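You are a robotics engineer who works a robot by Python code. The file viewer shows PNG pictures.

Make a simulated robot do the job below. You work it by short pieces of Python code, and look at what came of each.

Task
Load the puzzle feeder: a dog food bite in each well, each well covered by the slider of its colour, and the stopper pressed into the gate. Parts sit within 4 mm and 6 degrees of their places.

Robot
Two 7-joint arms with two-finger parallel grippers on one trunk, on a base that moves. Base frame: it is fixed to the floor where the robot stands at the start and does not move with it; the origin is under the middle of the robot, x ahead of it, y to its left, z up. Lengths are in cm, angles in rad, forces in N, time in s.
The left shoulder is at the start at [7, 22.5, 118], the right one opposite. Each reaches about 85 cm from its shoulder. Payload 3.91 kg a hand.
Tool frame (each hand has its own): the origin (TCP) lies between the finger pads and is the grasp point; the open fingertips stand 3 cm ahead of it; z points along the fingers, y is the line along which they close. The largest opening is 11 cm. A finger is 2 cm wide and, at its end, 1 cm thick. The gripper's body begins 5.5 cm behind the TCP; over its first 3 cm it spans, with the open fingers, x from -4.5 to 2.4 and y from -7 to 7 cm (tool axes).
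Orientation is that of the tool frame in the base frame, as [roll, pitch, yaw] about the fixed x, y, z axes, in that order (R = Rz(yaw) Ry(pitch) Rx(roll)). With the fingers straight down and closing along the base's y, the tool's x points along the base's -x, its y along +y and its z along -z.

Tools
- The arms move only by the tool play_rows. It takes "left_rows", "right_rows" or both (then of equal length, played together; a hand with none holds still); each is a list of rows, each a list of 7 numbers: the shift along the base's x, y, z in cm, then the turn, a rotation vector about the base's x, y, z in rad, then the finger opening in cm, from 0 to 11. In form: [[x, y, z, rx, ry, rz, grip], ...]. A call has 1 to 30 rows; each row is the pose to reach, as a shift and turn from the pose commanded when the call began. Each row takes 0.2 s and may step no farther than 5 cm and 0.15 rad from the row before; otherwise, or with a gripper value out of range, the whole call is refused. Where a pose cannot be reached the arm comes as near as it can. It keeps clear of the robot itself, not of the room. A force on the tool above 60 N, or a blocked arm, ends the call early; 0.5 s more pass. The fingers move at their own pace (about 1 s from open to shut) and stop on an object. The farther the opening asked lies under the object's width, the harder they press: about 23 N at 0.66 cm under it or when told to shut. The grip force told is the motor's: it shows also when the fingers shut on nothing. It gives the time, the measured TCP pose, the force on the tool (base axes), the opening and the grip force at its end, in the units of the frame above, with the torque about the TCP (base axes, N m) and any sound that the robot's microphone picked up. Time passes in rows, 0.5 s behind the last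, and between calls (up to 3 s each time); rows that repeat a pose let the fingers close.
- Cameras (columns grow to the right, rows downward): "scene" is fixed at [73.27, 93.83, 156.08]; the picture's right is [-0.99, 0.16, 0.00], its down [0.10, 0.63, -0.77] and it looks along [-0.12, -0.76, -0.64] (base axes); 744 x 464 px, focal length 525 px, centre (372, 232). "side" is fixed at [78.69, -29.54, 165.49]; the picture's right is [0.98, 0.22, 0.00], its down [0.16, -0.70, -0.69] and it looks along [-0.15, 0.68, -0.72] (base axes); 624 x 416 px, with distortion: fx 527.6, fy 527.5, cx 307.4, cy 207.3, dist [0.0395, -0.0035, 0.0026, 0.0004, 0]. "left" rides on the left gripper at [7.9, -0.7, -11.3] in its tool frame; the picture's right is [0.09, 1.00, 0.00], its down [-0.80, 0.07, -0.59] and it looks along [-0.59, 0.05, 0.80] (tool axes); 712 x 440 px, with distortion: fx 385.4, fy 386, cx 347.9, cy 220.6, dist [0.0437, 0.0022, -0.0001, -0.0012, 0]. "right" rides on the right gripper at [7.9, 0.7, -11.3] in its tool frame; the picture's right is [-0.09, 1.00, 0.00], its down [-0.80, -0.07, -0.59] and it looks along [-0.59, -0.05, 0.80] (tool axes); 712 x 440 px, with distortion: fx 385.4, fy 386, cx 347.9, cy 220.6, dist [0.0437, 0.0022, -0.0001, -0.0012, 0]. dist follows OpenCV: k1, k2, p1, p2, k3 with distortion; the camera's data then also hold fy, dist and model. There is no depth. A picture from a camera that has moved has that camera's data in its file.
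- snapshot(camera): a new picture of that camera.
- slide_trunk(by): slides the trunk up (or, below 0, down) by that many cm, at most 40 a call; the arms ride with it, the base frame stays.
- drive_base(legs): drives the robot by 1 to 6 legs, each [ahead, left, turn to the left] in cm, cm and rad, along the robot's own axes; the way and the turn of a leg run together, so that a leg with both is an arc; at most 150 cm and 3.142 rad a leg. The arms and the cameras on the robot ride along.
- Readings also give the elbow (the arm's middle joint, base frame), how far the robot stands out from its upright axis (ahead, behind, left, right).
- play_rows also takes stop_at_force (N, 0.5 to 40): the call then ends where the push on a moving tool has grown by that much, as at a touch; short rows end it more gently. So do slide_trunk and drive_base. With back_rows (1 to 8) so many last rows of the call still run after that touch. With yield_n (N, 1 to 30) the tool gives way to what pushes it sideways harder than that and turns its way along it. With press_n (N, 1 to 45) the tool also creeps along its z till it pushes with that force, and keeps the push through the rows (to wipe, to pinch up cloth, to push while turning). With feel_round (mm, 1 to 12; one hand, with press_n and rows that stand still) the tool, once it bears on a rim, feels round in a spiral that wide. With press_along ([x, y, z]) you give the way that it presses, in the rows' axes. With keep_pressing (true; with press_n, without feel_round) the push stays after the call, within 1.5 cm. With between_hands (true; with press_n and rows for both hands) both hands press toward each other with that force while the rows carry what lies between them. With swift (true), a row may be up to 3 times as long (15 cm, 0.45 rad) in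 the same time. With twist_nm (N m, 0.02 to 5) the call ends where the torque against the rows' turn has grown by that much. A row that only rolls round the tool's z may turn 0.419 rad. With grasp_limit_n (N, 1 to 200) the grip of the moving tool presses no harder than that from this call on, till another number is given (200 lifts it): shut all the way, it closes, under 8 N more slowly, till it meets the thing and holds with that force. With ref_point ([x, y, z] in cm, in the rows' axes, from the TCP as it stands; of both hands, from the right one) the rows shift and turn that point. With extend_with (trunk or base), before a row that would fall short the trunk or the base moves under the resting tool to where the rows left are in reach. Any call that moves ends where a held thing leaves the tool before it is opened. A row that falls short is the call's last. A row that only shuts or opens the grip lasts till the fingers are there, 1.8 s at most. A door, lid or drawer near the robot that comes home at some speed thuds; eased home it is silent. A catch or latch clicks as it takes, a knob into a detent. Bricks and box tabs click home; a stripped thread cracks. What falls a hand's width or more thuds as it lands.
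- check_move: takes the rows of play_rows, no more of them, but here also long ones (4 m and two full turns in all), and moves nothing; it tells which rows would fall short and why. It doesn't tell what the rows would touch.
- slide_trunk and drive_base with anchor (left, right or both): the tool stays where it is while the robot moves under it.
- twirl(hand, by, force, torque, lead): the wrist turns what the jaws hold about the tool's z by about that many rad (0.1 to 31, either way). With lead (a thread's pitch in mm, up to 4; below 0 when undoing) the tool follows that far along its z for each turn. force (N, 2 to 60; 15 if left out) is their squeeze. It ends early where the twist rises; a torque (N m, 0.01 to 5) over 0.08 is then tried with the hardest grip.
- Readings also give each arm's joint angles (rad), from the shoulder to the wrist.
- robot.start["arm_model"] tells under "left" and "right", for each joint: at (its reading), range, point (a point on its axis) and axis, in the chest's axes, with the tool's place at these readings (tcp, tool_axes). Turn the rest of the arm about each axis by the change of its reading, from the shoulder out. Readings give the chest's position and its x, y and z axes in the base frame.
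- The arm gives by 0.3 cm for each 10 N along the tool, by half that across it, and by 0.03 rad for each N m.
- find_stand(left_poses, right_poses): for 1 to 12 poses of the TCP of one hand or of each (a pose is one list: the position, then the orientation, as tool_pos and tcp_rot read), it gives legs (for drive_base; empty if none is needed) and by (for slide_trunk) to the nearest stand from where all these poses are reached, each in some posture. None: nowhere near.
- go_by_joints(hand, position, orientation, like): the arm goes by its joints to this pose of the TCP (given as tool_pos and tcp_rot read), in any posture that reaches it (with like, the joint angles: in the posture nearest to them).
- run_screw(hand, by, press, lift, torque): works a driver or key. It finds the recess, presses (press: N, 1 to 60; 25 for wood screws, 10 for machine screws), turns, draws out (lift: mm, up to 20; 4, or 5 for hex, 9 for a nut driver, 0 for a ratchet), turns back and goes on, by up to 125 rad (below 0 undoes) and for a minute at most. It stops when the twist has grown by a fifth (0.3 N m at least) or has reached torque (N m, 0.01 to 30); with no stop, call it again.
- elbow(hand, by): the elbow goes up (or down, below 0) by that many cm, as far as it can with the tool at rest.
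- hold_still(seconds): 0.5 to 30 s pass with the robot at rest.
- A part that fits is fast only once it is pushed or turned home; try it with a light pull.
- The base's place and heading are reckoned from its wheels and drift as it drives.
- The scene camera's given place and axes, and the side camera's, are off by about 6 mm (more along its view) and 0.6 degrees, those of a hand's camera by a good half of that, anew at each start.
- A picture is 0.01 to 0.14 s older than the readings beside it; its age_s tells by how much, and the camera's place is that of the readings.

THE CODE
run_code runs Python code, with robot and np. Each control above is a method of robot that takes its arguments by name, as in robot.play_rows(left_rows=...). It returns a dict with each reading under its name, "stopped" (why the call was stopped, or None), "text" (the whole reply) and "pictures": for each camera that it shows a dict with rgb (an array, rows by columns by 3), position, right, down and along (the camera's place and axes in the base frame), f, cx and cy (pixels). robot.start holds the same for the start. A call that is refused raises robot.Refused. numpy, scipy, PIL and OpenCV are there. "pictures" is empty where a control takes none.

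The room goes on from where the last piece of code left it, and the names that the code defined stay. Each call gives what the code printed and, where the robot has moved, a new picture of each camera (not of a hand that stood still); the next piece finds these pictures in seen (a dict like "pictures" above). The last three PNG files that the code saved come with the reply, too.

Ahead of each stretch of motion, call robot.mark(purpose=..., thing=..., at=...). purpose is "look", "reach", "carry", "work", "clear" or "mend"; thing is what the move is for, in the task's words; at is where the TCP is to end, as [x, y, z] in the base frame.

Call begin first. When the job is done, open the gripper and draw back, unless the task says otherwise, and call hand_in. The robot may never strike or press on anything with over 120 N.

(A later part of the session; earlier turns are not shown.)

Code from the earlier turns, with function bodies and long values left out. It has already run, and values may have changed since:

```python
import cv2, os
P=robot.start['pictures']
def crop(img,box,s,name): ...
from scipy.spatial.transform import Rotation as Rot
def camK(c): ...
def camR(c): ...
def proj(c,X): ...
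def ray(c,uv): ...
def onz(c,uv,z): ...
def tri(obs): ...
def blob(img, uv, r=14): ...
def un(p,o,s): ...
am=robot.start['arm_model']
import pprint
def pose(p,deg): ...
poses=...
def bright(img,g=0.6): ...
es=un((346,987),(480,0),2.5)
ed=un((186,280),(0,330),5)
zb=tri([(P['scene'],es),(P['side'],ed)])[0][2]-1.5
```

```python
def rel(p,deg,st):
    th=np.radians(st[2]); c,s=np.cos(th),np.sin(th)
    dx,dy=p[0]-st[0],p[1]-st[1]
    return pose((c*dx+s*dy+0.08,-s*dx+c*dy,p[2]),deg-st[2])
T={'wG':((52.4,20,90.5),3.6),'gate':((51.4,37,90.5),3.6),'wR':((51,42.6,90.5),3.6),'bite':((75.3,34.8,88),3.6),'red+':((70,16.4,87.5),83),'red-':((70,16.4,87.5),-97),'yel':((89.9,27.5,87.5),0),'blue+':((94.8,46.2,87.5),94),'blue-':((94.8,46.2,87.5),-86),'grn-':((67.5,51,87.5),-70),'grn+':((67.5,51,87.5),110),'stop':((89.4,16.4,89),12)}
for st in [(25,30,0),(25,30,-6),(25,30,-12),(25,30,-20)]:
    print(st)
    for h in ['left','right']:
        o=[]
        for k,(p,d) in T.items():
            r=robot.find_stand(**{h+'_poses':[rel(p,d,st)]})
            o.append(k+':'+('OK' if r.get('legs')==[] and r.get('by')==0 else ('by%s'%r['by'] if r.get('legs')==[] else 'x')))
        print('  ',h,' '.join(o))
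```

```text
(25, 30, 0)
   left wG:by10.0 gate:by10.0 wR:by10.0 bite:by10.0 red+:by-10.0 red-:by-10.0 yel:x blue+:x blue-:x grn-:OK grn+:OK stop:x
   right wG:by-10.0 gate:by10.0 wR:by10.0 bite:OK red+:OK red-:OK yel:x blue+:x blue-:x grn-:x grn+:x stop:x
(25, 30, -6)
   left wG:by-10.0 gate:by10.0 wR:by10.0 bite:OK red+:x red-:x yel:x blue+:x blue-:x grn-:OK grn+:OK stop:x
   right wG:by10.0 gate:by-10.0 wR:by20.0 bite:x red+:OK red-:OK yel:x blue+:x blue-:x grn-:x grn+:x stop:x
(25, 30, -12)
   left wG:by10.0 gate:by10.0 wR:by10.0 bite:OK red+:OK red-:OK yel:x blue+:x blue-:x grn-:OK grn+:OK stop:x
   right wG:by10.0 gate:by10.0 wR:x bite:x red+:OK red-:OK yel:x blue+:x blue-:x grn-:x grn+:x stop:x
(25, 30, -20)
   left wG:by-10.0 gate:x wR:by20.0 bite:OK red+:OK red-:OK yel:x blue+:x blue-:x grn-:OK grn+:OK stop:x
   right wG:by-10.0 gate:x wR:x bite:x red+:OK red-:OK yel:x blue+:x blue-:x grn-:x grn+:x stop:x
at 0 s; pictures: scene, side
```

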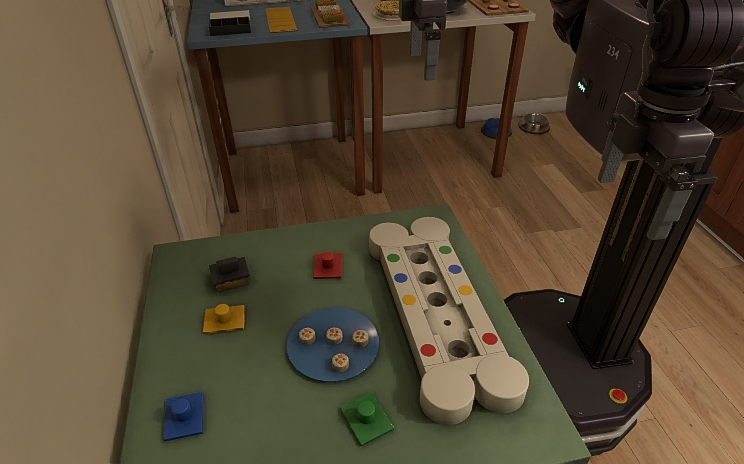

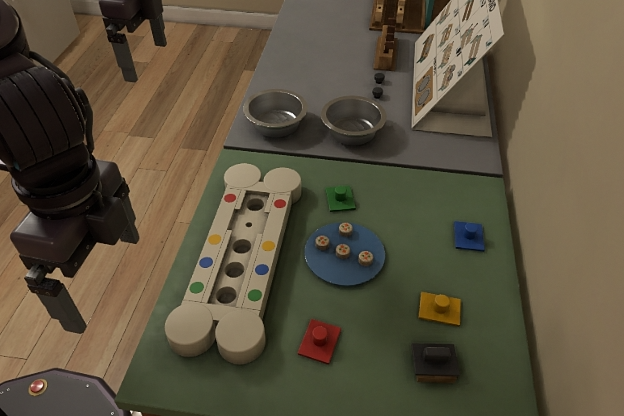

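```python
def FK(h,q,frames=False):
    m=am[h]; R=np.eye(3); t=np.zeros(3); pts=[]
    for i in range(7):
        a=np.array(m['axis'][i]); a=a/np.linalg.norm(a); p=np.array(m['point'][i])
        pts.append(R@p+t)
        Ri=Rot.from_rotvec(a*(q[i]-m['at'][i])).as_matrix()
        t=t+R@(p-Ri@p); R=R@Ri
    P_=R@np.array(m['tcp'])+t; Rt=R@np.array(m['tool_axes']).T
    return (P_,Rt,np.array(pts)) if frames else (P_,Rt)
for q in [np.zeros(7),[1.57,0,0,0,0,0,0]]:
    p,R,pts=FK('left',q,True); print(p);print(R);print(pts)
def Rdown(deg): return Rot.from_euler('xyz',[np.pi,0,np.pi+np.radians(deg)]).as_matrix()
L0=np.array(robot.start['left_tool_pos'])
for x in [55,58,61,64,67,70]:
    r=robot.check_move(left_rows=[[0,0,-10,0,0,0,11],[x-L0[0],22.5-L0[1],87.5-L0[2],0,0,0,11]])
    print(x,r['text'])
```

```text
[  6.899  22.452 -84.911]
[[-1.    -0.     0.003]
 [-0.     1.     0.002]
 [-0.003  0.002 -1.   ]]
[[  6.63   15.28    0.07 ]
 [  6.629  22.28    0.08 ]
 [  6.667  22.299  -8.924]
 [  8.731  22.341 -29.907]
 [  6.814  22.395 -58.407]
 [  6.84   22.41  -65.911]
 [  6.858  22.425 -71.411]]
[91.625 22.29   0.284]
[[ 0.002  0.     1.   ]
 [ 0.002  1.    -0.   ]
 [-1.     0.002  0.002]]
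[[ 6.63  15.28   0.07 ]
 [ 6.633 22.28   0.083]
 [15.637 22.282  0.114]
 [36.622 22.28   2.161]
 [65.121 22.284  0.22 ]
 [72.624 22.285  0.241]
 [78.125 22.289  0.254]]
55 left hand would fall short: row 2 (row 2: joint 1, 2 at its end (1 is at the shoulder); short by 1.9 cm and 0.0 rad; another posture of the arm reaches the last pose; with extend_with the robot looks for a place from which the rows are in reach)
58 left hand would fall short: row 2 (row 2: joint 1, 2 at its end (1 is at the shoulder); short by 4.3 cm and 0.0 rad; another posture of the arm reaches the last pose; with extend_with the robot looks for a place from which the rows are in reach)
61 left hand would fall short: row 2 (row 2: joint 1, 2 at its end (1 is at the shoulder); short by 6.7 cm and 0.0 rad; another posture of the arm reaches the last pose; with extend_with the robot looks for a place from which the rows are in reach)
64 left hand would fall short: row 2 (row 2: joint 1, 2 at its end (1 is at the shoulder); short by 9.4 cm and 0.0 rad; another posture of the arm reaches the last pose; with extend_with the robot looks for a place from which the rows are in reach)
67 left hand would fall short: row 2 (row 2: joint 1, 2 at its end (1 is at the shoulder); short by 12.0 cm and 0.0 rad; another posture of the arm reaches the last pose; with extend_with the robot looks for a place from which the rows are in reach)
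70 left hand would fall short: row 2 (row 2: joint 1, 2 at its end (1 is at the shoulder); short by 14.7 cm and 0.0 rad; another posture of the arm reaches the last pose; with extend_with the robot looks for a place from which the rows are in reach)
at 0 s; pictures: scene, side
```

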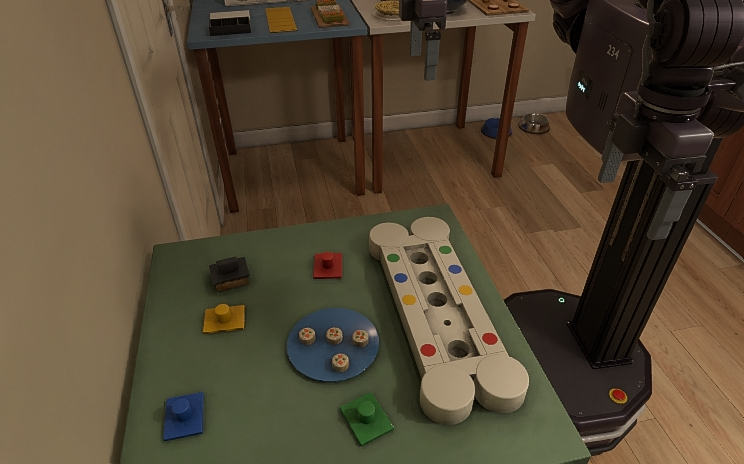

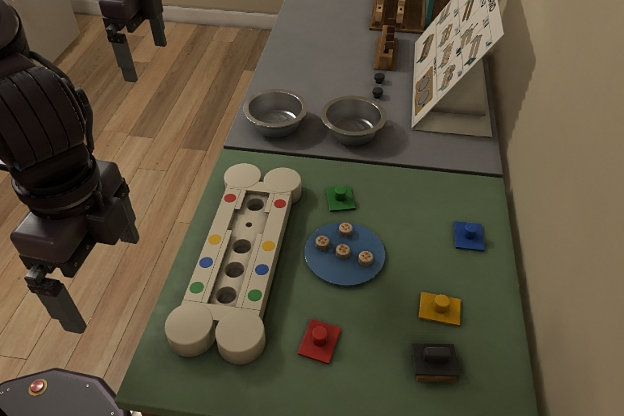

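```python
def jac(h,q):
    m=am[h]; R=np.eye(3); t=np.zeros(3); pts=[];ax=[]
    for i in range(7):
        a=np.array(m['axis'][i]); a=a/np.linalg.norm(a); p=np.array(m['point'][i])
        pts.append(R@p+t); ax.append(R@a)
        Ri=cv2.Rodrigues(a*(q[i]-m['at'][i]))[0]
        t=t+R@(p-Ri@p); R=R@Ri
    P_=R@np.array(m['tcp'])+t; Rt=R@np.array(m['tool_axes']).T
    pts=np.array(pts);ax=np.array(ax)
    return P_,Rt,np.r_[np.cross(ax,P_-pts).T/30,ax.T],pts
def ik(h,p,R,q0,it=60):
    rg=np.array(am[h]['range']); q=np.array(q0,float); mid=rg.mean(1); hw=(rg[:,1]-rg[:,0])/2
    for k in range(it):
        P_,Rt,J,pts=jac(h,q)
        e=np.r_[(p-P_)/30,cv2.Rodrigues(R@Rt.T)[0].ravel()]
        Jp=J.T@np.linalg.inv(J@J.T+1e-4*np.eye(6))
        u=(q-mid)/hw
        dq=Jp@e
        if k<it-6: dq+=(np.eye(7)-Jp@J)@(-0.25*u**3)
        dq*=min(1,0.3/ (np.abs(dq).max()+1e-9))
        q=np.clip(q+dq,rg[:,0],rg[:,1])
    P_,Rt,J,pts=jac(h,q)
    return q,np.linalg.norm(p-P_)+30*np.linalg.norm(cv2.Rodrigues(R@Rt.T)[0]),np.minimum(q-rg[:,0],rg[:,1]-q).min(),pts
def evalst(h,st,zc,q0,keys):
    th=np.radians(st[2]); Rz=Rot.from_euler('z',th).as_matrix()
    for k in keys:
        p,d=T[k]
        pr=Rz.T@(np.array(p)-[st[0],st[1],zc])-[0.3,0.23,0]
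        q,e,mg,pts=ik(h,pr,Rz.T@Rdown(d),q0)
        print('   %-6s err %.1f margin %.2f'%(k,e,mg),q.round(2),'elbow',(Rz@pts[3]+[st[0],st[1],zc]).round(0))
qL=np.array(robot.start['left_joint angles'])
for st,zc in [((69,-25,15),122),((13,42,-80),122)]:
    print(st,zc); evalst('left',st,zc,[0,2.1,0,1.5,0,1,0],T.keys())
```

```text
(69, -25, 15) 122
   wG     err 0.0 margin 0.20 [-0.37  2.3  -1.93  2.31  0.62  0.11  1.16] elbow [ 69.  23. 140.]
   gate   err 0.0 margin 0.23 [ 0.34  2.33 -1.86  1.8  -0.14  0.49  1.11] elbow [ 57.  19. 140.]
   wR     err 0.0 margin 0.32 [ 0.5   2.24 -1.83  1.56 -0.36  0.59  1.  ] elbow [ 55.  20. 137.]
   bite   err 0.0 margin 0.47 [ 0.41  2.1  -1.21  1.95 -0.73  0.21  1.43] elbow [ 58.  23. 135.]
   red+   err 7.9 margin 0.00 [-0.54  2.5  -1.12  2.51  0.24 -0.18 -3.  ] elbow [ 77.  20. 142.]
   red-   err 3.0 margin 0.00 [ 0.28  2.31 -1.44  2.51 -0.38 -0.19 -0.22] elbow [ 59.  20. 140.]
   yel    err 0.0 margin 0.37 [-0.09  1.77 -0.35  1.96 -1.09  0.02  1.68] elbow [ 64.  27. 127.]
   blue+  err 0.0 margin 0.12 [-1.03  2.43 -0.46  1.25  0.11  0.73 -2.51] elbow [ 84.  23. 132.]
   blue-  err 0.0 margin 0.17 [-0.98  2.17 -0.01  1.19 -0.61  0.65  0.1 ] elbow [ 78.  26. 130.]
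   grn-   err 0.0 margin 0.65 [ 0.14  1.92 -1.18  1.26 -0.63  0.6  -0.15] elbow [ 62.  26. 131.]
   grn+   err 0.0 margin 0.42 [-0.73  2.12 -1.09  1.3   0.39  0.66 -2.56] elbow [ 72.  26. 132.]
   stop   err 0.0 margin 0.10 [ 0.27  1.56 -0.54  2.27 -1.37 -0.17  2.2 ] elbow [ 64.  28. 121.]
(13, 42, -80) 122
   wG     err 0.0 margin 0.13 [-0.19  2.04 -0.28  2.38 -0.91 -0.   -2.47] elbow [ 63.  40. 135.]
   gate   err 16.3 margin 0.00 [ 0.14  2.52 -1.32  2.51 -0.29 -0.13 -3.  ] elbow [ 54.  45. 145.]
   wR     err 13.6 margin 0.00 [-0.76  2.57 -1.41  2.51  0.69 -0.17 -3.  ] elbow [ 57.  26. 139.]
   bite   err 0.0 margin 0.12 [-0.48  2.36 -1.13  1.9   0.16  0.37 -2.89] elbow [ 60.  33. 140.]
   red+   err 0.0 margin 0.59 [-0.32  1.93 -0.3   1.78 -0.88  0.22 -1.58] elbow [ 65.  39. 131.]
   red-   err 0.0 margin 0.37 [-0.13  1.76 -0.32  1.74 -1.09  0.11  1.45] elbow [ 66.  42. 127.]
   yel    err 0.0 margin 0.18 [-0.97  2.2  -0.84  1.16  0.42  0.72 -2.61] elbow [ 63.  30. 130.]
   blue+  err 0.0 margin 0.74 [-0.27  1.83 -1.35  0.92  0.07  0.89 -1.56] elbow [ 65.  43. 127.]
   blue-  err 0.0 margin 0.80 [ 0.23  1.77 -1.45  0.85 -0.55  0.85  1.06] elbow [ 65.  45. 126.]
   grn-   err 0.0 margin 0.26 [ 0.03  2.31 -1.8   2.09  0.14  0.22  1.62] elbow [ 59.  44. 141.]
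   grn+   err 0.0 margin 0.29 [-0.26  2.27 -1.72  2.09  0.37  0.2  -1.42] elbow [ 61.  39. 139.]
   stop   err 0.0 margin 0.06 [-1.09  2.28 -0.59  1.02  0.3   0.85 -2.29] elbow [ 62.  26. 129.]
at 0 s; pictures: none, as the robot has not moved
```

```python
T['gate180']=((51.4,37,90.5),183.6);T['wR180']=((51,42.6,90.5),183.6);T['wG180']=((52.4,20,90.5),183.6)
for st,zc in [((67,-26,3.6),129),((14.5,37,-75),130),((20,32,-45),130)]:
    print(st,zc); evalst('left',st,zc,[0,2.1,-0.5,1.5,0,0.5,0],T.keys())
```

```text
(67, -26, 3.6) 129
   wG     err 0.0 margin 0.44 [-0.47  1.86 -1.99  2.07  0.86 -0.06  1.32] elbow [ 73.  26. 136.]
   gate   err 0.0 margin 0.20 [ 0.47  2.08 -2.36  1.58  0.26  0.44  1.32] elbow [ 63.  23. 140.]
   wR     err 0.0 margin 0.26 [ 1.03  2.23 -2.31  1.32 -0.44  0.55  0.87] elbow [ 55.  20. 137.]
   bite   err 0.0 margin 0.53 [ 0.21  2.04 -1.5   1.81 -0.28  0.22  1.54] elbow [ 68.  24. 141.]
   red+   err 5.6 margin 0.00 [-0.83  2.17 -1.11  2.33  0.44 -0.3  -3.  ] elbow [ 83.  23. 139.]
   red-   err 0.0 margin 0.17 [-0.15  2.07 -1.53  2.34  0.12 -0.27 -0.2 ] elbow [ 72.  24. 142.]
   yel    err 0.0 margin 0.65 [ 0.22  1.82 -1.03  1.86 -0.74  0.03  1.66] elbow [ 70.  26. 135.]
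   blue+  err 3.3 margin 0.00 [-1.15  2.13 -0.42  1.09  0.12  0.68 -2.55] elbow [ 85.  23. 134.]
   blue-  err 0.0 margin 0.03 [-1.12  1.96 -0.11  1.06 -0.39  0.65  0.17] elbow [ 81.  25. 132.]
   grn-   err 0.0 margin 0.81 [-0.12  1.76 -1.57  1.07  0.16  0.69  0.39] elbow [ 71.  26. 133.]
   grn+   err 0.0 margin 0.44 [-0.54  1.76 -1.33  1.04  0.39  0.66 -2.56] elbow [ 73.  27. 132.]
   stop   err 0.0 margin 0.33 [ 0.24  1.8  -0.98  2.19 -0.84 -0.19  2.12] elbow [ 70.  26. 134.]
   gate180 err 0.0 margin 0.59 [-0.43  1.81 -1.98  1.51  0.86  0.26 -1.42] elbow [ 72.  26. 134.]
   wR180  err 0.0 margin 0.50 [-0.49  1.7  -1.99  1.21  0.97  0.33 -1.22] elbow [ 71.  27. 131.]
   wG180  err 0.0 margin 0.44 [-0.51  1.86 -1.96  2.07  0.87 -0.06 -1.82] elbow [ 73.  26. 135.]
(14.5, 37, -75) 130
   wG     err 0.0 margin 0.19 [-0.77  2.02 -0.02  2.32 -0.72 -0.26 -2.53] elbow [ 67.  33. 138.]
   gate   err 3.9 margin 0.00 [-0.51  2.15 -1.07  2.51  0.09 -0.45 -3.  ] elbow [ 65.  35. 143.]
   wR     err 10.0 margin 0.00 [-0.88  2.15 -1.13  2.49  0.55 -0.45 -3.  ] elbow [ 66.  31. 139.]
   bite   err 0.1 margin 0.00 [-0.61  2.14 -0.95  1.82  0.06  0.21 -3.  ] elbow [ 65.  34. 142.]
   red+   err 0.0 margin 0.34 [-0.82  1.93 -0.03  1.76 -0.68  0.1  -1.56] elbow [ 67.  35. 136.]
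   red-   err 0.0 margin 0.38 [ 0.3   1.5  -0.8   1.7  -1.09 -0.12  1.33] elbow [ 67.  42. 127.]
   yel    err 2.2 margin 0.00 [-1.15  2.11 -0.52  1.14  0.21  0.62 -2.81] elbow [ 67.  30. 135.]
   blue+  err 0.0 margin 0.70 [-0.1   1.57 -1.12  0.73 -0.51  0.77 -2.13] elbow [ 67.  43. 128.]
   blue-  err 0.0 margin 0.70 [-0.03  1.57 -1.19  0.73 -0.51  0.77  1.01] elbow [ 67.  43. 128.]
   grn-   err 0.0 margin 0.55 [-0.16  2.01 -1.71  1.95  0.28  0.08  1.62] elbow [ 65.  42. 141.]
   grn+   err 0.0 margin 0.56 [-0.28  2.01 -1.64  1.95  0.34  0.07 -1.49] elbow [ 66.  41. 141.]
   stop   err 8.6 margin 0.00 [-1.15  2.25 -0.32  1.05  0.09  0.71 -2.5 ] elbow [ 65.  26. 136.]
   gate180 err 0.8 margin 0.00 [-0.02  2.06 -1.41  2.51 -0.14 -0.45 -0.06] elbow [ 64.  43. 143.]
   wR180  err 0.0 margin 0.01 [-0.22  2.07 -1.58  2.5   0.25 -0.42 -0.31] elbow [ 65.  41. 142.]
   wG180  err 0.0 margin 0.20 [-0.77  1.9   0.04  2.32 -0.83 -0.29  0.57] elbow [ 67.  36. 136.]
(20, 32, -45) 130
   wG     err 43.5 margin 0.00 [-1.15  2.57  0.96  2.19 -1.18 -0.18  3.  ] elbow [ 68.  36. 140.]
   gate   err 8.6 margin 0.00 [ 0.05  1.44 -0.79  2.51 -1.2  -0.66  3.  ] elbow [ 63.  63. 125.]
   wR     err 4.2 margin 0.00 [ 0.22  1.78 -1.23  2.51 -0.7  -0.63  2.96] elbow [ 61.  64. 134.]
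   bite   err 0.0 margin 0.22 [ 0.5   1.34 -0.88  1.77 -1.25 -0.26  2.72] elbow [ 64.  60. 123.]
   red+   err 9.8 margin 0.00 [-1.15  2.57  0.48  1.71 -0.62  0.16 -1.35] elbow [ 68.  37. 139.]
   red-   err 9.9 margin 0.00 [-1.15  2.57  0.49  1.71 -0.62  0.16  1.78] elbow [ 68.  37. 139.]
   yel    err 16.1 margin 0.00 [-1.15  2.41  0.35  1.21 -0.58  0.49  2.99] elbow [ 69.  42. 138.]
   blue+  err 11.3 margin 0.00 [-1.15  2.25 -0.08  1.08 -0.19  0.67 -1.72] elbow [ 70.  47. 136.]
   blue-  err 11.7 margin 0.00 [-1.15  2.2   0.02  1.07 -0.31  0.65  1.32] elbow [ 70.  48. 136.]
   grn-   err 0.0 margin 0.42 [ 0.18  1.91 -1.2   2.09 -0.54 -0.1   1.34] elbow [ 60.  64. 138.]
   grn+   err 0.0 margin 0.42 [ 0.04  1.94 -1.09  2.09 -0.48 -0.09 -1.77] elbow [ 61.  63. 139.]
   stop   err 28.7 margin 0.00 [-1.15  2.54  0.67  1.07 -0.86  0.45  3.  ] elbow [ 69.  37. 139.]
   gate180 err 0.0 margin 0.00 [ 0.25  1.46 -1.    2.51 -1.17 -0.65  0.15] elbow [ 63.  62. 125.]
   wR180  err 4.3 margin 0.00 [ 0.05  1.79 -1.09  2.51 -0.67 -0.62 -0.17] elbow [ 62.  64. 135.]
   wG180  err 10.1 margin 0.00 [-1.15  2.57  0.68  2.22 -0.79 -0.17  0.82] elbow [ 68.  37. 139.]
at 0 s; pictures: none, as the robot has not moved
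```

```python
print('handle',[onz(P['scene'],[(168,25)],z) for z in (90,100,105)])
ST=(67,-26,3.6); UP=11
def relp(p,d,st=ST,up=UP):
    r=rel(p,d,st); return np.array([r[0],r[1],r[2]-up]),d-st[2]
def chk(seq,st=ST,up=UP):
    rows=[]
    for p,d in seq:
        pr,dr=relp(p,d,st,up); rows.append([*(pr-L0),0,0,np.radians(dr),5])
    return robot.check_move(left_rows=rows)['text']
def hi(k,dz=8): return (np.array(T[k][0])+[0,0,dz],T[k][1])
pre=((66,36.8,112),3.6)
print(chk([pre,T['bite'],hi('bite'),hi('wG'),T['wG'],hi('wG'),T['bite'],hi('wR'),T['wR']]))
print(chk([pre,T['wR'],hi('grn-'),T['grn-'],hi('gate'),T['gate'],T['wG'],hi('wG'),hi('blue-'),T['blue-'],hi('blue-'),hi('gate'),T['gate']]))
print(chk([pre,T['gate'],hi('yel'),T['yel'],hi('gate'),T['gate'],hi('red-'),T['red-'],hi('red-'),hi('gate'),T['gate'],hi('stop'),T['stop'],hi('gate'),T['gate']]))
R0=np.array(robot.start['right_tool_pos'])
for tgt in [(22,-40,108),(20,-45,115),(22,-30,100),(15,-50,105),(24,-22,100)]:
    print(tgt,robot.check_move(right_rows=[[*(np.array(tgt)-R0),0,0,0,11]])['text'])
    q=np.array(robot.start['right_joint angles'])
    for s in np.linspace(0,1,12):
        q,e,mg,pts=ik('right',R0+(np.array(tgt)-R0)*s-[0.7,0.4,117.7],Rdown(0),q,it=8)
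    print(q.round(2),e,pts[3:6]+[0,0,118])
print(am['right']['range'])
```

```text
handle [array([[ 117.771, -119.344,   90.   ]]), array([[111.037, -87.084, 100.   ]]), array([[107.669, -70.954, 105.   ]])]
left hand would fall short: row 1 (row 1: joint 2, 5 at its end (1 is at the shoulder); short by 13.6 cm and 0.0 rad; another posture of the arm reaches the last pose; with extend_with the robot looks for a place from which the rows are in reach)
left hand would fall short: row 1, 2 (row 1: joint 2, 5 at its end (1 is at the shoulder); short by 13.6 cm and 0.0 rad; another posture of the arm reaches the last pose; with extend_with the robot looks for a place from which the rows are in reach)
left hand would fall short: row 1, 2, 3, 7 (row 1: joint 2, 5 at its end (1 is at the shoulder); short by 13.6 cm and 0.0 rad; another posture of the arm reaches the last pose; with extend_with the robot looks for a place from which the rows are in reach)
(22, -40, 108) right hand would fall short: row 1 (row 1: joint 1, 5 at its end (1 is at the shoulder); short by 20.9 cm and 0.0 rad; another posture of the arm reaches the last pose; with extend_with the robot looks for a place from which the rows are in reach)
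[ 2.97  1.63 -1.54  2.51 -1.47  1.06  1.86] 66.53873281413448 [[  6.638 -52.774 118.277]
 [  9.468 -31.979 137.673]
 [ 16.926 -31.387 137.097]]
(20, -45, 115) right hand would fall short: row 1 (row 1: joint 1, 5 at its end (1 is at the shoulder); short by 29.0 cm and 0.0 rad; another posture of the arm reaches the last pose; with extend_with the robot looks for a place from which the rows are in reach)
[ 2.97  1.51 -1.58  2.22 -1.47  0.97  1.6 ] 76.41958991637144 [[  7.336 -52.521 121.837]
 [ 11.546 -35.479 144.387]
 [ 18.993 -34.978 143.603]]
(22, -30, 100) right hand would fall short: row 1 (row 1: joint 4, 5 at its end (1 is at the shoulder); short by 12.4 cm and 0.0 rad; the last pose is in reach with the trunk moved by 20.0 cm; with extend_with the robot looks for a place from which the rows are in reach)
[ 2.62  1.7  -1.66  2.51 -1.47  0.74  2.45] 41.04221549830636 [[  5.929 -52.719 116.315]
 [ 17.732 -33.32  133.664]
 [ 24.153 -32.659 129.838]]
(15, -50, 105) right hand would fall short: row 1 (row 1: joint 1, 5 at its end (1 is at the shoulder); short by 33.6 cm and 0.0 rad; another posture of the arm reaches the last pose; with extend_with the robot looks for a place from which the rows are in reach)
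[ 2.97  1.4  -0.9   2.51 -1.47  1.55  0.63] 124.83604600683564 [[  6.562 -51.998 124.79 ]
 [ -2.904 -27.973 137.032]
 [  3.4   -26.497 140.825]]
(24, -22, 100) right hand would fall short: row 1 (row 1: joint 5, 7 at its end (1 is at the shoulder); short by 19.8 cm and 0.0 rad; the last pose is in reach with the trunk moved by -20.0 cm; with extend_with the robot looks for a place from which the rows are in reach)
[ 2.38  1.29 -1.83  2.51 -1.47  0.56  3.  ] 16.62337523212778 [[ 14.08  -50.968 125.073]
 [ 24.972 -24.977 129.816]
 [ 29.217 -24.772 123.631]]
[[-1.15192, 2.96706], [-0.40143, 2.56563], [-2.56563, 2.56563], [0.03491, 2.51327], [-1.46608, 1.46608], [-2.00713, 2.00713], [-3.00197, 3.00197]]
at 0 s; pictures: scene, side
```

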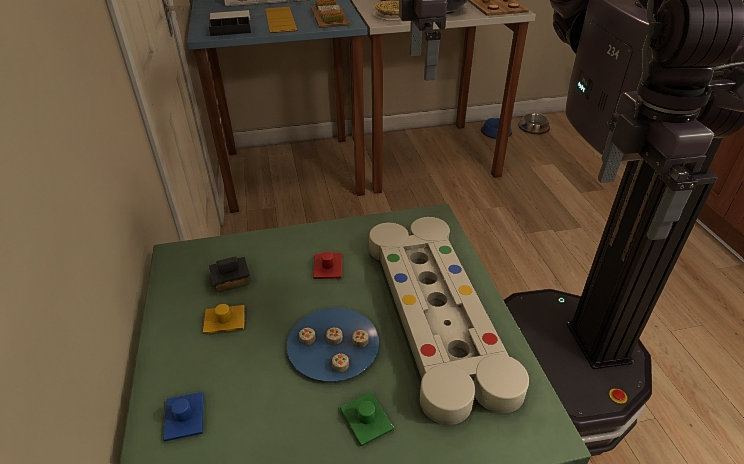

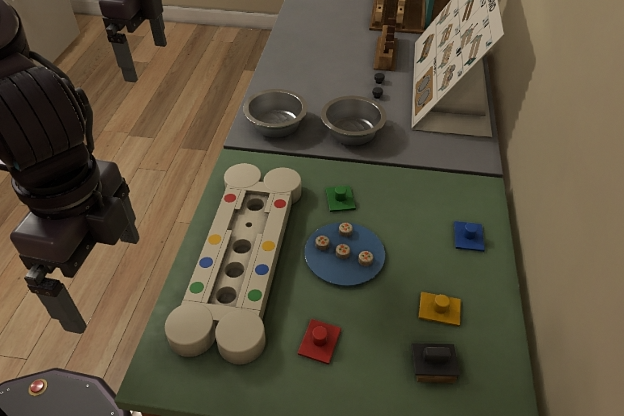

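```python
def short(t): return t[:170]
for seq in [[((32,-22,102),40),((18,-34,80),60)],[((32,-22,102),-40),((18,-34,80),-60)],[((35,-15,100),0),((18,-34,70),0)],
            [((35,-22,102),-45),((20,-45,88),-90)],[((35,-22,102),45),((20,-45,88),90)],[((22,-38,82),-70)],[((22,-38,82),70)],[((22,-38,82),0)],[((20,-45,90),-90)],[((20,-45,90),-45)]]:
    rows=[[*(np.array(p)-R0),0,0,np.radians(d),11] for p,d in seq]
    print(seq,short(robot.check_move(right_rows=rows)['text']))
for z in (104,100,96):
  for mid in [[],[((88,28,112),3.6)],[((90,34,106),3.6)]]:
    print(z,mid,short(chk(mid+[((66,36.8,z),3.6)])))
```

```text
[((32, -22, 102), 40), ((18, -34, 80), 60)] right hand would fall short: row 2 (row 2: joint 4, 5 at its end (1 is at the shoulder); short by 25.7 cm and 0.314 rad; another posture of the arm reaches the last pose;
[((32, -22, 102), -40), ((18, -34, 80), -60)] right hand would fall short: row 1, 2 (row 1: joint 5, 7 at its end (1 is at the shoulder); short by 23.2 cm and 0.489 rad; another posture of the arm reaches the last po
[((35, -15, 100), 0), ((18, -34, 70), 0)] right hand would fall short: row 1, 2 (row 1: joint 5, 7 at its end (1 is at the shoulder); short by 6.2 cm and 0.0 rad; another posture of the arm reaches the last pose;
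[((35, -22, 102), -45), ((20, -45, 88), -90)] right hand would fall short: row 1, 2 (row 1: joint 5, 7 at its end (1 is at the shoulder); short by 22.2 cm and 0.541 rad; another posture of the arm reaches the last po
[((35, -22, 102), 45), ((20, -45, 88), 90)] right hand would fall short: row 2 (row 2: joint 3, 4, 5 at its end (1 is at the shoulder); short by 22.0 cm and 0.559 rad; another posture of the arm reaches the last po
[((22, -38, 82), -70)] right hand would fall short: row 1 (row 1: joint 5, 7 at its end (1 is at the shoulder); short by 50.0 cm and 1.012 rad; another posture of the arm reaches the last pose;
[((22, -38, 82), 70)] right hand would fall short: row 1 (row 1: joint 3, 4, 5 at its end (1 is at the shoulder); short by 13.7 cm and 0.279 rad; another posture of the arm reaches the last po
[((22, -38, 82), 0)] right hand would fall short: row 1 (row 1: joint 3, 4, 5 at its end (1 is at the shoulder); short by 13.7 cm and 0.0 rad; another posture of the arm reaches the last pose
[((20, -45, 90), -90)] right hand would fall short: row 1 (row 1: joint 5, 7 at its end (1 is at the shoulder); short by 51.6 cm and 1.309 rad; another posture of the arm reaches the last pose;
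[((20, -45, 90), -45)] right hand would fall short: row 1 (row 1: joint 5, 7 at its end (1 is at the shoulder); short by 46.1 cm and 0.593 rad; another posture of the arm reaches the last pose;
104 [] every row is in reach
104 [((88, 28, 112), 3.6)] every row is in reach
104 [((90, 34, 106), 3.6)] every row is in reach
100 [] every row is in reach
100 [((88, 28, 112), 3.6)] every row is in reach
100 [((90, 34, 106), 3.6)] every row is in reach
96 [] every row is in reach
96 [((88, 28, 112), 3.6)] every row is in reach
96 [((90, 34, 106), 3.6)] every row is in reach
at 0 s; pictures: scene, side
```

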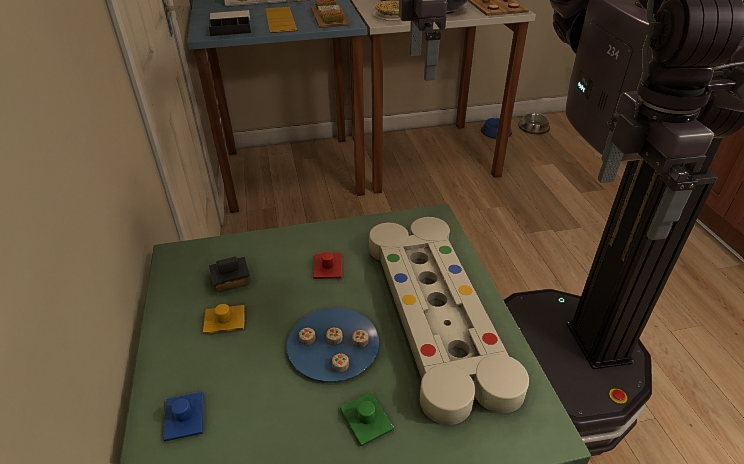

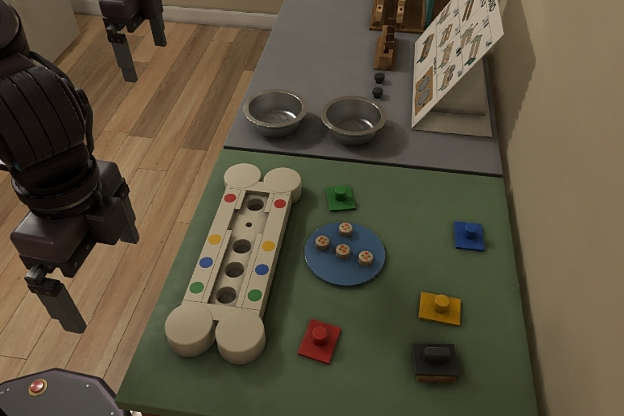

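```python
pre=((66,36.8,103),3.6)
import re
def why(t):
    return 'OK' if 'every row' in t else re.sub(r'\(1 is at the shoulder\)','',t)[27:125]
for st,up in [((68,-27,3.6),11),((68,-28,3.6),14),((68,-28,3.6),9),((68,-28,15),12)]:
    print(st,up)
    print(' ',why(chk([pre,T['bite'],hi('bite',6),hi('wG',4),T['wG'],hi('wG',4),T['bite'],hi('wR',4),T['wR']],st,up)))
    print(' ',why(chk([pre,hi('grn-',6),T['grn-'],hi('gate',4),T['gate'],T['wG'],hi('wG',5),hi('blue-',7),T['blue-'],hi('blue-',7),hi('gate',4),T['gate']],st,up)))
    print(' ',why(chk([pre,T['gate'],hi('yel',7),T['yel'],hi('gate',4),T['gate'],hi('red-',7),T['red-'],hi('red-',7),hi('gate',4),T['gate'],hi('stop',7),T['stop'],hi('gate',5),T['gate']],st,up)))
qR=np.array(robot.start['right_joint angles'])
for qt in [[0.1,0.35,-0.6,0.7,-0.2,0.2,1.5],[0.3,0.9,-1.2,1.3,-0.8,0.3,2.2]]:
    print(qt)
    for s in np.linspace(0,1,7):
        p,R,pts=FK('right',qR+(np.array(qt)-qR)*s,True); print('  ',(p+[0.4,0.2,129]).round(0),R[:,2].round(2),'elbow',(pts[3]+[0,0,129]).round(0),'wrist',(pts[5]+[0,0,129]).round(0))
```

```text
(68, -27, 3.6) 11
  OK
  OK
  OK
(68, -28, 3.6) 14
  OK
  OK
  OK
(68, -28, 3.6) 9
  OK
  OK
  OK
(68, -28, 15) 12
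  OK
   row 9, 10 (row 9: joint 1 at its end ; short by 5.9 cm and 0.0 rad; another posture of the arm re
  OK
[0.1, 0.35, -0.6, 0.7, -0.2, 0.2, 1.5]
   [ 49.  -1. 132.] [ 0.01  0.   -1.  ] elbow [ 24. -18. 153.] wrist [ 49.  -1. 151.]
   [ 51.   8. 122.] [-0.2   0.29 -0.93] elbow [ 32. -20. 145.] wrist [ 54.   2. 140.]
   [ 52.  14. 115.] [-0.31  0.63 -0.71] elbow [ 36. -22. 134.] wrist [ 58.   2. 128.]
   [ 56.  16. 107.] [-0.19  0.89 -0.41] elbow [ 36. -24. 122.] wrist [ 60.  -1. 115.]
   [61. 11. 95.] [ 0.16  0.96 -0.25] elbow [ 31. -27. 112.] wrist [ 57.  -8. 100.]
   [59. -3. 76.] [ 0.52  0.76 -0.38] elbow [ 22. -29. 104.] wrist [ 48. -17.  83.]
   [ 43. -22.  57.] [ 0.6   0.35 -0.72] elbow [ 11. -32. 101.] wrist [ 31. -29.  71.]
[0.3, 0.9, -1.2, 1.3, -0.8, 0.3, 2.2]
   [ 49.  -1. 132.] [ 0.01  0.   -1.  ] elbow [ 24. -18. 153.] wrist [ 49.  -1. 151.]
   [ 51.   0. 120.] [-0.23  0.19 -0.95] elbow [ 32. -23. 146.] wrist [ 55.  -3. 138.]
   [ 50.   1. 109.] [-0.39  0.4  -0.83] elbow [ 36. -28. 136.] wrist [ 57.  -7. 125.]
   [48. -0. 98.] [-0.43  0.59 -0.68] elbow [ 35. -33. 125.] wrist [ 55. -12. 111.]
   [44. -4. 87.] [-0.35  0.72 -0.6 ] elbow [ 30. -37. 116.] wrist [ 50. -18.  98.]
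   [ 37. -11.  76.] [-0.23  0.75 -0.62] elbow [ 22. -41. 111.] wrist [ 41. -25.  88.]
   [ 26. -21.  68.] [-0.17  0.66 -0.74] elbow [ 13. -45. 110.] wrist [ 29. -34.  82.]
at 0 s; pictures: scene, side
```

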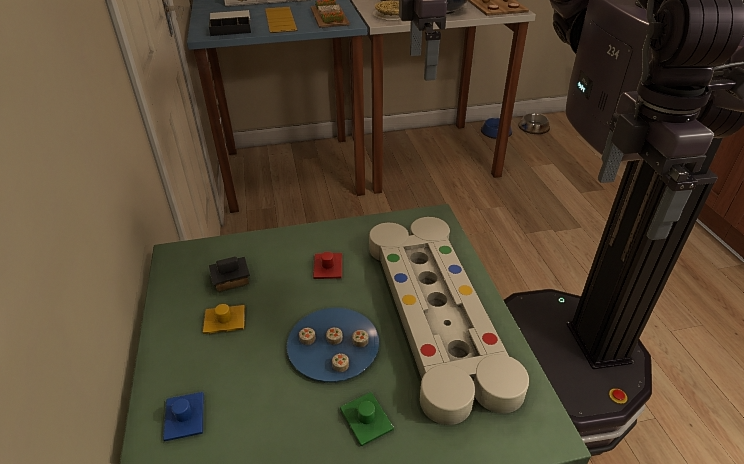

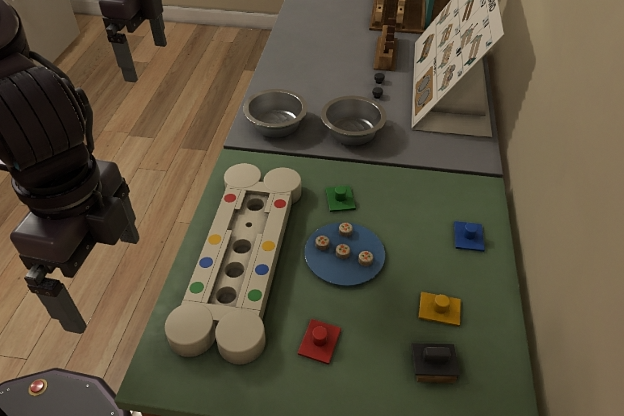

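```python
from scipy.optimize import minimize
rg=np.array(am['right']['range'])
def body(q):
    p,R,pts=FK('right',q,True)
    hand=[p+R@np.array(v) for v in [(0,6,3),(0,-6,3),(10,0,-11),(-4.5,7,-7),(-4.5,-7,-7)]]
    return np.array(hand),pts[3:7]
def cost(q):
    hand,arm=body(q)
    c=np.sum((q-qR)**2*[1,1,1,1,.5,.5,.3])
    c+=0.3*np.sum(np.maximum(hand[:,0]-28,0)**2)+0.3*np.sum(np.maximum(arm[:,0]-23,0)**2)
    for b,r in ((hand,12),(arm[1:],17)):
        d=np.linalg.norm(np.maximum(np.abs(b-[-4,0,0])-[16,15,25],0),axis=1); c+=0.3*np.sum(np.maximum(r-d,0)**2)
        d=np.linalg.norm(b-[6.6,-22.3,0],axis=1); c+=0.3*np.sum(np.maximum(r+6-d,0)**2)
    return c
res=[]
rs=np.random.RandomState(0)
for i in range(10):
    r=minimize(cost,np.clip(qR+rs.randn(7)*0.7,rg[:,0]+.2,rg[:,1]-.2),bounds=[(a+.15,b-.15) for a,b in rg],method='L-BFGS-B',options=dict(maxiter=80))
    res.append((r.fun,r.x))
res.sort(key=lambda a:a[0])
for f,q in res[:5]:
    p,R,pts=FK('right',q,True); print(round(f,2),q.round(2),(p+[0,0,129]).round(0),R[:,2].round(2),(pts[3]+[0,0,129]).round(0))
```

```text
0.98 [ 2.82 -0.15 -1.46  0.99 -0.77  1.26  2.18] [ 21.  26. 157.] [-0.11  0.62 -0.77] [ 16. -16. 157.]
1.02 [ 2.82 -0.06 -1.37  0.92 -1.    1.41  2.64] [ 18.  20. 162.] [-0.25  0.63 -0.73] [ 16. -19. 157.]
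1.02 [ 2.82 -0.06 -1.37  0.92 -1.    1.41  2.64] [ 18.  20. 162.] [-0.25  0.63 -0.73] [ 16. -19. 157.]
1.02 [ 2.82 -0.06 -1.37  0.92 -1.    1.41  2.64] [ 18.  20. 162.] [-0.25  0.63 -0.73] [ 16. -19. 157.]
1.02 [ 2.82 -0.06 -1.37  0.92 -1.    1.41  2.64] [ 18.  20. 162.] [-0.25  0.63 -0.73] [ 16. -19. 157.]
at 0 s; pictures: none, as the robot has not moved
```

```python
def cost2(q):
    hand,arm=body(q)
    return cost(q)+0.3*np.sum(np.maximum(hand[:,1]+15,0)**2)+0.1*np.sum(np.maximum(hand[:,2]-10,0)**2)
res=[]
for i in range(12):
    r=minimize(cost2,np.clip(qR+[-1,1,0,.5,0,0,0]+rs.randn(7)*0.6,rg[:,0]+.2,rg[:,1]-.2),bounds=[(a+.15,b-.15) for a,b in rg],method='L-BFGS-B',options=dict(maxiter=80))
    res.append((r.fun,r.x))
res.sort(key=lambda a:a[0])
def jrows(h,q0,q1,n):
    p0,R0_=FK(h,q0); rows=[]
    for s in np.linspace(0,1,n+1)[1:]:
        p,R=FK(h,q0+(q1-q0)*s); rows.append([*(p-p0),*Rot.from_matrix(R@R0_.T).as_rotvec(),11])
    return rows
for f,q in res[:8]:
    p,R,pts=FK('right',q,True); print(round(f,2),q.round(2),(p+[0,0,129]).round(0),R[:,2].round(2),(pts[3]+[0,0,129]).round(0), why(robot.check_move(right_rows=jrows('right',qR,q,20))['text']))
q=res[0][1]
for s in np.linspace(0,1,7):
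    p,R,pts=FK('right',qR+(q-qR)*s,True); print('  ',(p+[0.4,0.2,129]).round(0),R[:,2].round(2),'elbow',(pts[3]+[0,0,129]).round(0),'wrist',(pts[5]+[0,0,129]).round(0))
```

```text
3.65 [ 1.93  1.48 -2.42  0.47 -1.32  0.55  2.71] [ 23. -80.  99.] [ 0.11  0.03 -0.99] [ 11. -52. 129.] OK
3.65 [ 1.93  1.48 -2.42  0.47 -1.32  0.55  2.71] [ 23. -80.  99.] [ 0.11  0.02 -0.99] [ 11. -52. 129.] OK
3.71 [ 0.95  0.82 -2.42  1.58 -1.32  1.19  2.53] [  1. -25.  90.] [-0.82  0.54  0.21] [ 23. -44. 115.] OK
3.71 [ 0.95  0.82 -2.42  1.58 -1.32  1.19  2.53] [  1. -25.  90.] [-0.82  0.54  0.21] [ 23. -44. 115.] OK
3.71 [ 0.95  0.82 -2.42  1.58 -1.32  1.19  2.53] [  1. -25.  90.] [-0.82  0.54  0.21] [ 23. -44. 115.] OK
3.71 [ 0.95  0.82 -2.42  1.58 -1.32  1.19  2.53] [  1. -25.  90.] [-0.82  0.54  0.21] [ 23. -44. 115.] OK
3.71 [ 0.95  0.82 -2.42  1.58 -1.32  1.19  2.53] [  1. -25.  90.] [-0.82  0.54  0.21] [ 23. -44. 115.] OK
3.71 [ 0.95  0.82 -2.42  1.58 -1.32  1.19  2.53] [  1. -25.  90.] [-0.82  0.54  0.21] [ 23. -44. 115.] OK
   [ 49.  -1. 132.] [ 0.01  0.   -1.  ] elbow [ 24. -18. 153.] wrist [ 49.  -1. 151.]
   [ 57. -11. 134.] [ 0.08  0.2  -0.98] elbow [ 26. -26. 151.] wrist [ 55. -15. 152.]
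   [ 62. -25. 131.] [ 0.18  0.3  -0.94] elbow [ 27. -34. 148.] wrist [ 58. -31. 149.]
   [ 62. -41. 125.] [ 0.27  0.31 -0.91] elbow [ 26. -41. 143.] wrist [ 56. -47. 142.]
   [ 56. -57. 116.] [ 0.3   0.24 -0.92] elbow [ 23. -46. 138.] wrist [ 50. -62. 134.]
   [ 42. -71. 107.] [ 0.25  0.13 -0.96] elbow [ 18. -50. 133.] wrist [ 37. -73. 125.]
   [ 23. -79.  99.] [ 0.11  0.03 -0.99] elbow [ 11. -52. 129.] wrist [ 21. -80. 118.]
at 0 s; pictures: scene, side
```

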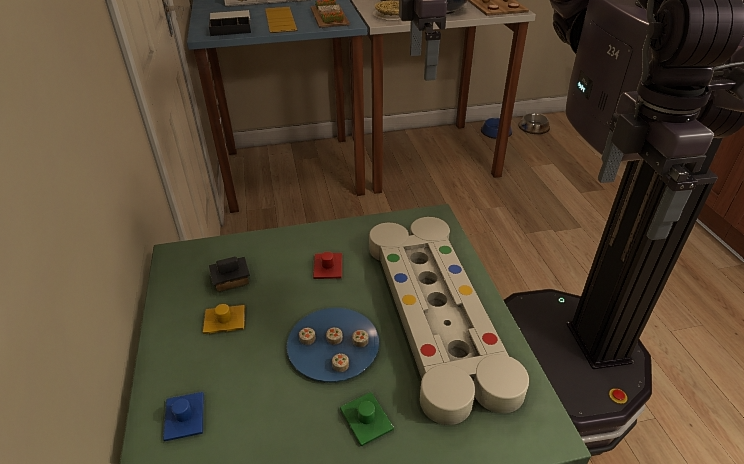

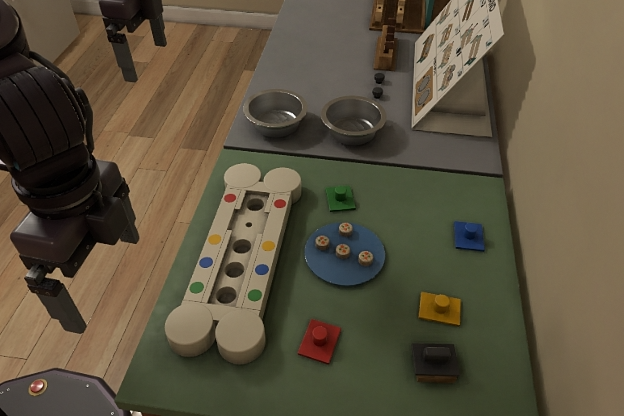

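```python
for qt in [[0.95,0.82,-2.42,1.58,-1.32,1.19,2.53],[0.6,1.0,-2.0,1.4,-0.8,0.4,2.5],[0.7,1.2,-2.0,1.7,-0.7,0.0,2.5],[0.9,1.3,-2.0,1.9,-0.8,-0.1,2.5]]:
    qt=np.array(qt); rows=jrows('right',qR,qt,22)
    a=np.array([[0]*7]+rows)
    print(qt,why(robot.check_move(right_rows=rows)['text']),'max step',np.linalg.norm(np.diff(a[:,:3],axis=0),axis=1).max().round(1),np.linalg.norm(np.diff(a[:,3:6],axis=0),axis=1).max().round(2))
    for s in np.linspace(0,1,7)[2:]:
        p,R,pts=FK('right',qR+(qt-qR)*s,True); print('  ',(p+[0.4,0.2,129]).round(0),R[:,2].round(2),'elbow',(pts[3]+[0,0,129]).round(0),'wrist',(pts[5]+[0,0,129]).round(0))
```

```text
[ 0.95  0.82 -2.42  1.58 -1.32  1.19  2.53] OK max step 3.7 0.09
   [ 46. -10. 110.] [-0.56  0.16 -0.81] elbow [ 34. -27. 141.] wrist [ 56. -14. 125.]
   [ 38. -15.  99.] [-0.77  0.25 -0.59] elbow [ 35. -32. 133.] wrist [ 52. -20. 111.]
   [ 28. -19.  92.] [-0.88  0.34 -0.33] elbow [ 33. -36. 125.] wrist [ 44. -25.  98.]
   [ 15. -22.  89.] [-0.9   0.44 -0.05] elbow [ 29. -40. 119.] wrist [ 32. -31.  90.]
   [  2. -25.  90.] [-0.82  0.53  0.21] elbow [ 23. -44. 115.] wrist [ 17. -35.  86.]
[ 0.6  1.  -2.   1.4 -0.8  0.4  2.5] OK max step 5.0 0.07
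   [ 51.  -8. 106.] [-0.37  0.23 -0.9 ] elbow [ 35. -29. 138.] wrist [ 58. -13. 123.]
   [ 45. -13.  92.] [-0.49  0.34 -0.8 ] elbow [ 34. -34. 128.] wrist [ 54. -19. 107.]
   [ 35. -17.  80.] [-0.56  0.42 -0.72] elbow [ 30. -39. 120.] wrist [ 45. -26.  94.]
   [ 21. -23.  72.] [-0.6   0.45 -0.66] elbow [ 24. -43. 115.] wrist [ 32. -32.  85.]
   [  4. -30.  69.] [-0.65  0.43 -0.63] elbow [ 16. -47. 114.] wrist [ 16. -38.  81.]
[ 0.7  1.2 -2.   1.7 -0.7  0.   2.5] OK max step 4.5 0.07
   [ 52. -10. 106.] [-0.28  0.18 -0.94] elbow [ 34. -31. 139.] wrist [ 57. -14. 123.]
   [ 46. -15.  92.] [-0.36  0.27 -0.89] elbow [ 33. -37. 130.] wrist [ 52. -20. 109.]
   [ 36. -20.  81.] [-0.4   0.33 -0.86] elbow [ 29. -42. 122.] wrist [ 43. -26.  97.]
   [ 23. -25.  73.] [-0.42  0.33 -0.85] elbow [ 22. -47. 119.] wrist [ 31. -32.  89.]
   [  9. -32.  71.] [-0.46  0.25 -0.85] elbow [ 14. -50. 119.] wrist [ 17. -37.  87.]
[ 0.9  1.3 -2.   1.9 -0.8 -0.1  2.5] OK max step 3.9 0.06
   [ 51. -12. 108.] [-0.24  0.14 -0.96] elbow [ 33. -32. 140.] wrist [ 55. -15. 126.]
   [ 46. -16.  95.] [-0.31  0.22 -0.93] elbow [ 32. -38. 132.] wrist [ 52. -21. 113.]
   [ 38. -21.  85.] [-0.34  0.28 -0.9 ] elbow [ 28. -44. 126.] wrist [ 44. -26. 102.]
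   [ 27. -25.  78.] [-0.34  0.28 -0.9 ] elbow [ 21. -48. 122.] wrist [ 33. -31.  95.]
   [ 15. -31.  76.] [-0.36  0.21 -0.91] elbow [ 14. -51. 122.] wrist [ 21. -35.  93.]
at 0 s; pictures: scene, side
```

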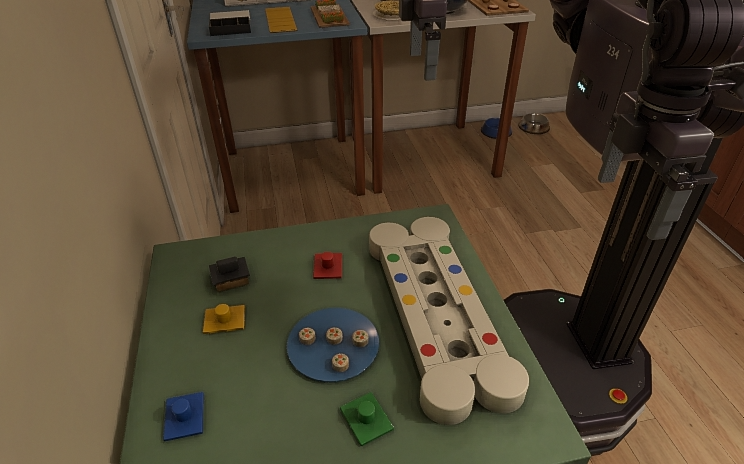

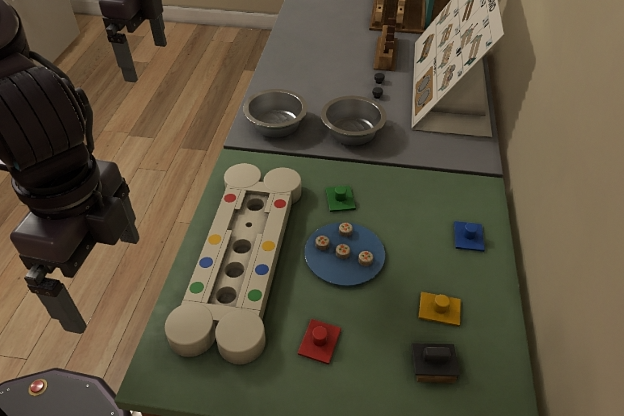

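```python
ST=(68,-28,3.6)
print('cabinet',onz(P['scene'],[(744,290),(700,232)],0))
pre=((50,32,103),3.6)
pr,dr=relp(*pre,ST,0)
qt=np.array([0.9,1.3,-2.0,1.9,-0.8,-0.1,2.5])
n=22
rr=jrows('right',qR,qt,n)
d=pr-[0,0,11]-L0
def ease(n): 
    s=np.linspace(0,1,n+1)[1:]; return 0.5*s+0.5*(3*s*s-2*s**3)
lr=[[*(d*s+np.array([0,6,-3])*np.sin(np.pi*s)),0,0,0,11-6.4*s] for s in ease(n)]
t=robot.check_move(left_rows=lr,right_rows=rr)['text']; print(d,t)
print(why(chk([((88,28,112),3.6),pre,((66.4,36.8,93),3.6),T['bite'],hi('wG',4),T['wG']],ST,11)))
if 'every row' in t:
    robot.mark(purpose='reach',thing='dog food bite',at=[50,32,103])
    r=robot.slide_trunk(by=11); print(r['stopped'],r['left_tool_pos'])
    r=robot.play_rows(left_rows=lr,right_rows=rr); print(r['text'])
```

```text
cabinet [[-101.96   -31.973    0.   ]
 [-107.835  -69.091    0.   ]]
[-47.177  16.032 -27.48 ] left hand would fall short: row 12, 13, 14, 15, 16, 17, 18, 19, 20, 21, 22 (row 12: joint 2, 5 at its end (1 is at the shoulder); short by 1.9 cm and 0.0 rad; another posture of the arm reaches the last pose; with extend_with the robot looks for a place from which the rows are in reach)
 row 2, 3 (row 2: joint 2, 5 at its end ; short by 22.8 cm and 0.0 rad; another posture of the arm
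at 0 s; pictures: scene, side
```

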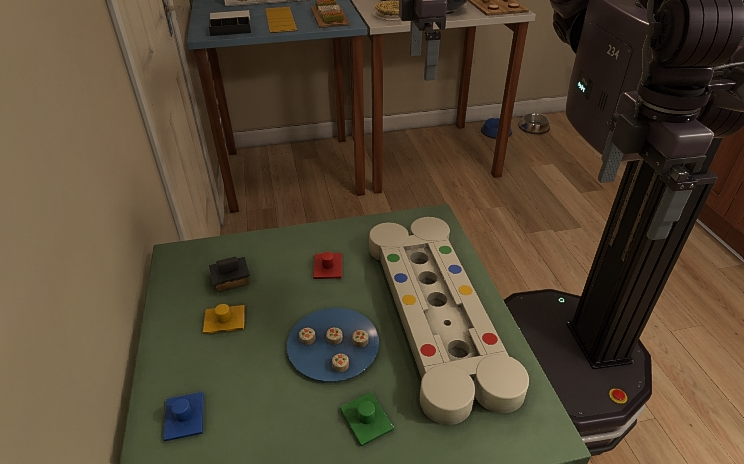

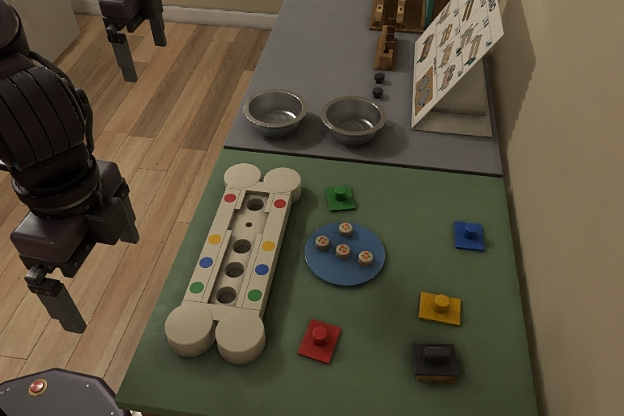

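```python
def ikw(p,d,q0,st=ST,zc=129):
    Rz=Rot.from_euler('z',np.radians(st[2])).as_matrix()
    return ik('left',Rz.T@(np.array(p)-[st[0],st[1],zc])-[0.3,0.23,0],Rz.T@Rdown(d),q0)
for q0 in [[0,2.1,-0.5,1.5,0,0.5,0],[0.3,2,-2,1.8,0,0.3,1.3],[0.9,2.2,-2,1.8,-.5,0.3,1.3]]:
  for p in [(50,32,103),(50,32,100),(51.4,37,90.5),(52.4,20,95)]:
    q,e,mg,pts=ikw(p,3.6,q0); print(p,q.round(2),round(e,1),round(mg,2),pts[3].round(0))
qpre=ikw((50,32,101),3.6,[0,2.1,-0.5,1.5,0,0.5,0])[0]
lr=jrows('left',qL,qpre,22)
print(np.array(lr)[::4].round(2)); print(robot.check_move(left_rows=lr)['text'])
```

```text
(50, 32, 103) [ 0.11  2.32 -2.3   1.78  0.5   0.57  1.33] 0.0 0.24 [ 3. 45. 19.]
(50, 32, 100) [ 0.15  2.25 -2.32  1.75  0.48  0.52  1.34] 0.0 0.25 [ 3. 46. 17.]
(51.4, 37, 90.5) [ 0.83  2.23 -2.36  1.48 -0.16  0.51  1.04] 0.0 0.2 [-7. 47. 11.]
(52.4, 20, 95) [-0.43  1.97 -2.12  2.08  0.91  0.07  1.32] 0.0 0.44 [10. 51. 10.]
(50, 32, 103) [ 0.04  2.28 -2.31  1.77  0.6   0.55  1.39] 0.0 0.25 [ 5. 46. 18.]
(50, 32, 100) [ 0.04  2.19 -2.32  1.74  0.63  0.48  1.42] 0.0 0.24 [ 5. 48. 16.]
(51.4, 37, 90.5) [-0.21  1.78 -2.17  1.4   0.85  0.32  1.74] 0.0 0.4 [ 7. 52.  5.]
(52.4, 20, 95) [-0.43  1.97 -2.11  2.08  0.91  0.07  1.32] 0.0 0.44 [10. 51. 10.]
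(50, 32, 103) [ 0.12  2.33 -2.3   1.78  0.47  0.58  1.32] 0.0 0.23 [ 3. 45. 19.]
(50, 32, 100) [ 0.18  2.27 -2.31  1.76  0.44  0.52  1.31] 0.0 0.25 [ 2. 46. 18.]
(51.4, 37, 90.5) [ 0.88  2.26 -2.35  1.48 -0.25  0.5   0.98] 0.0 0.22 [-8. 46. 10.]
(52.4, 20, 95) [-0.43  1.97 -2.12  2.08  0.91  0.07  1.32] 0.0 0.44 [10. 51. 10.]
[[ -0.06   2.24  -2.18  -0.02   0.    -0.01  11.  ]
 [ -2.94  10.24 -11.45  -0.08  -0.    -0.03  11.  ]
 [ -9.84  16.04 -20.41  -0.12  -0.02  -0.04  11.  ]
 [-19.96  19.1  -27.43  -0.12  -0.03  -0.02  11.  ]
 [-31.92  19.33 -31.13  -0.08  -0.03  -0.01  11.  ]
 [-44.    17.1  -30.67  -0.02  -0.     0.    11.  ]]
every row is in reach
at 0 s; pictures: scene, side
```

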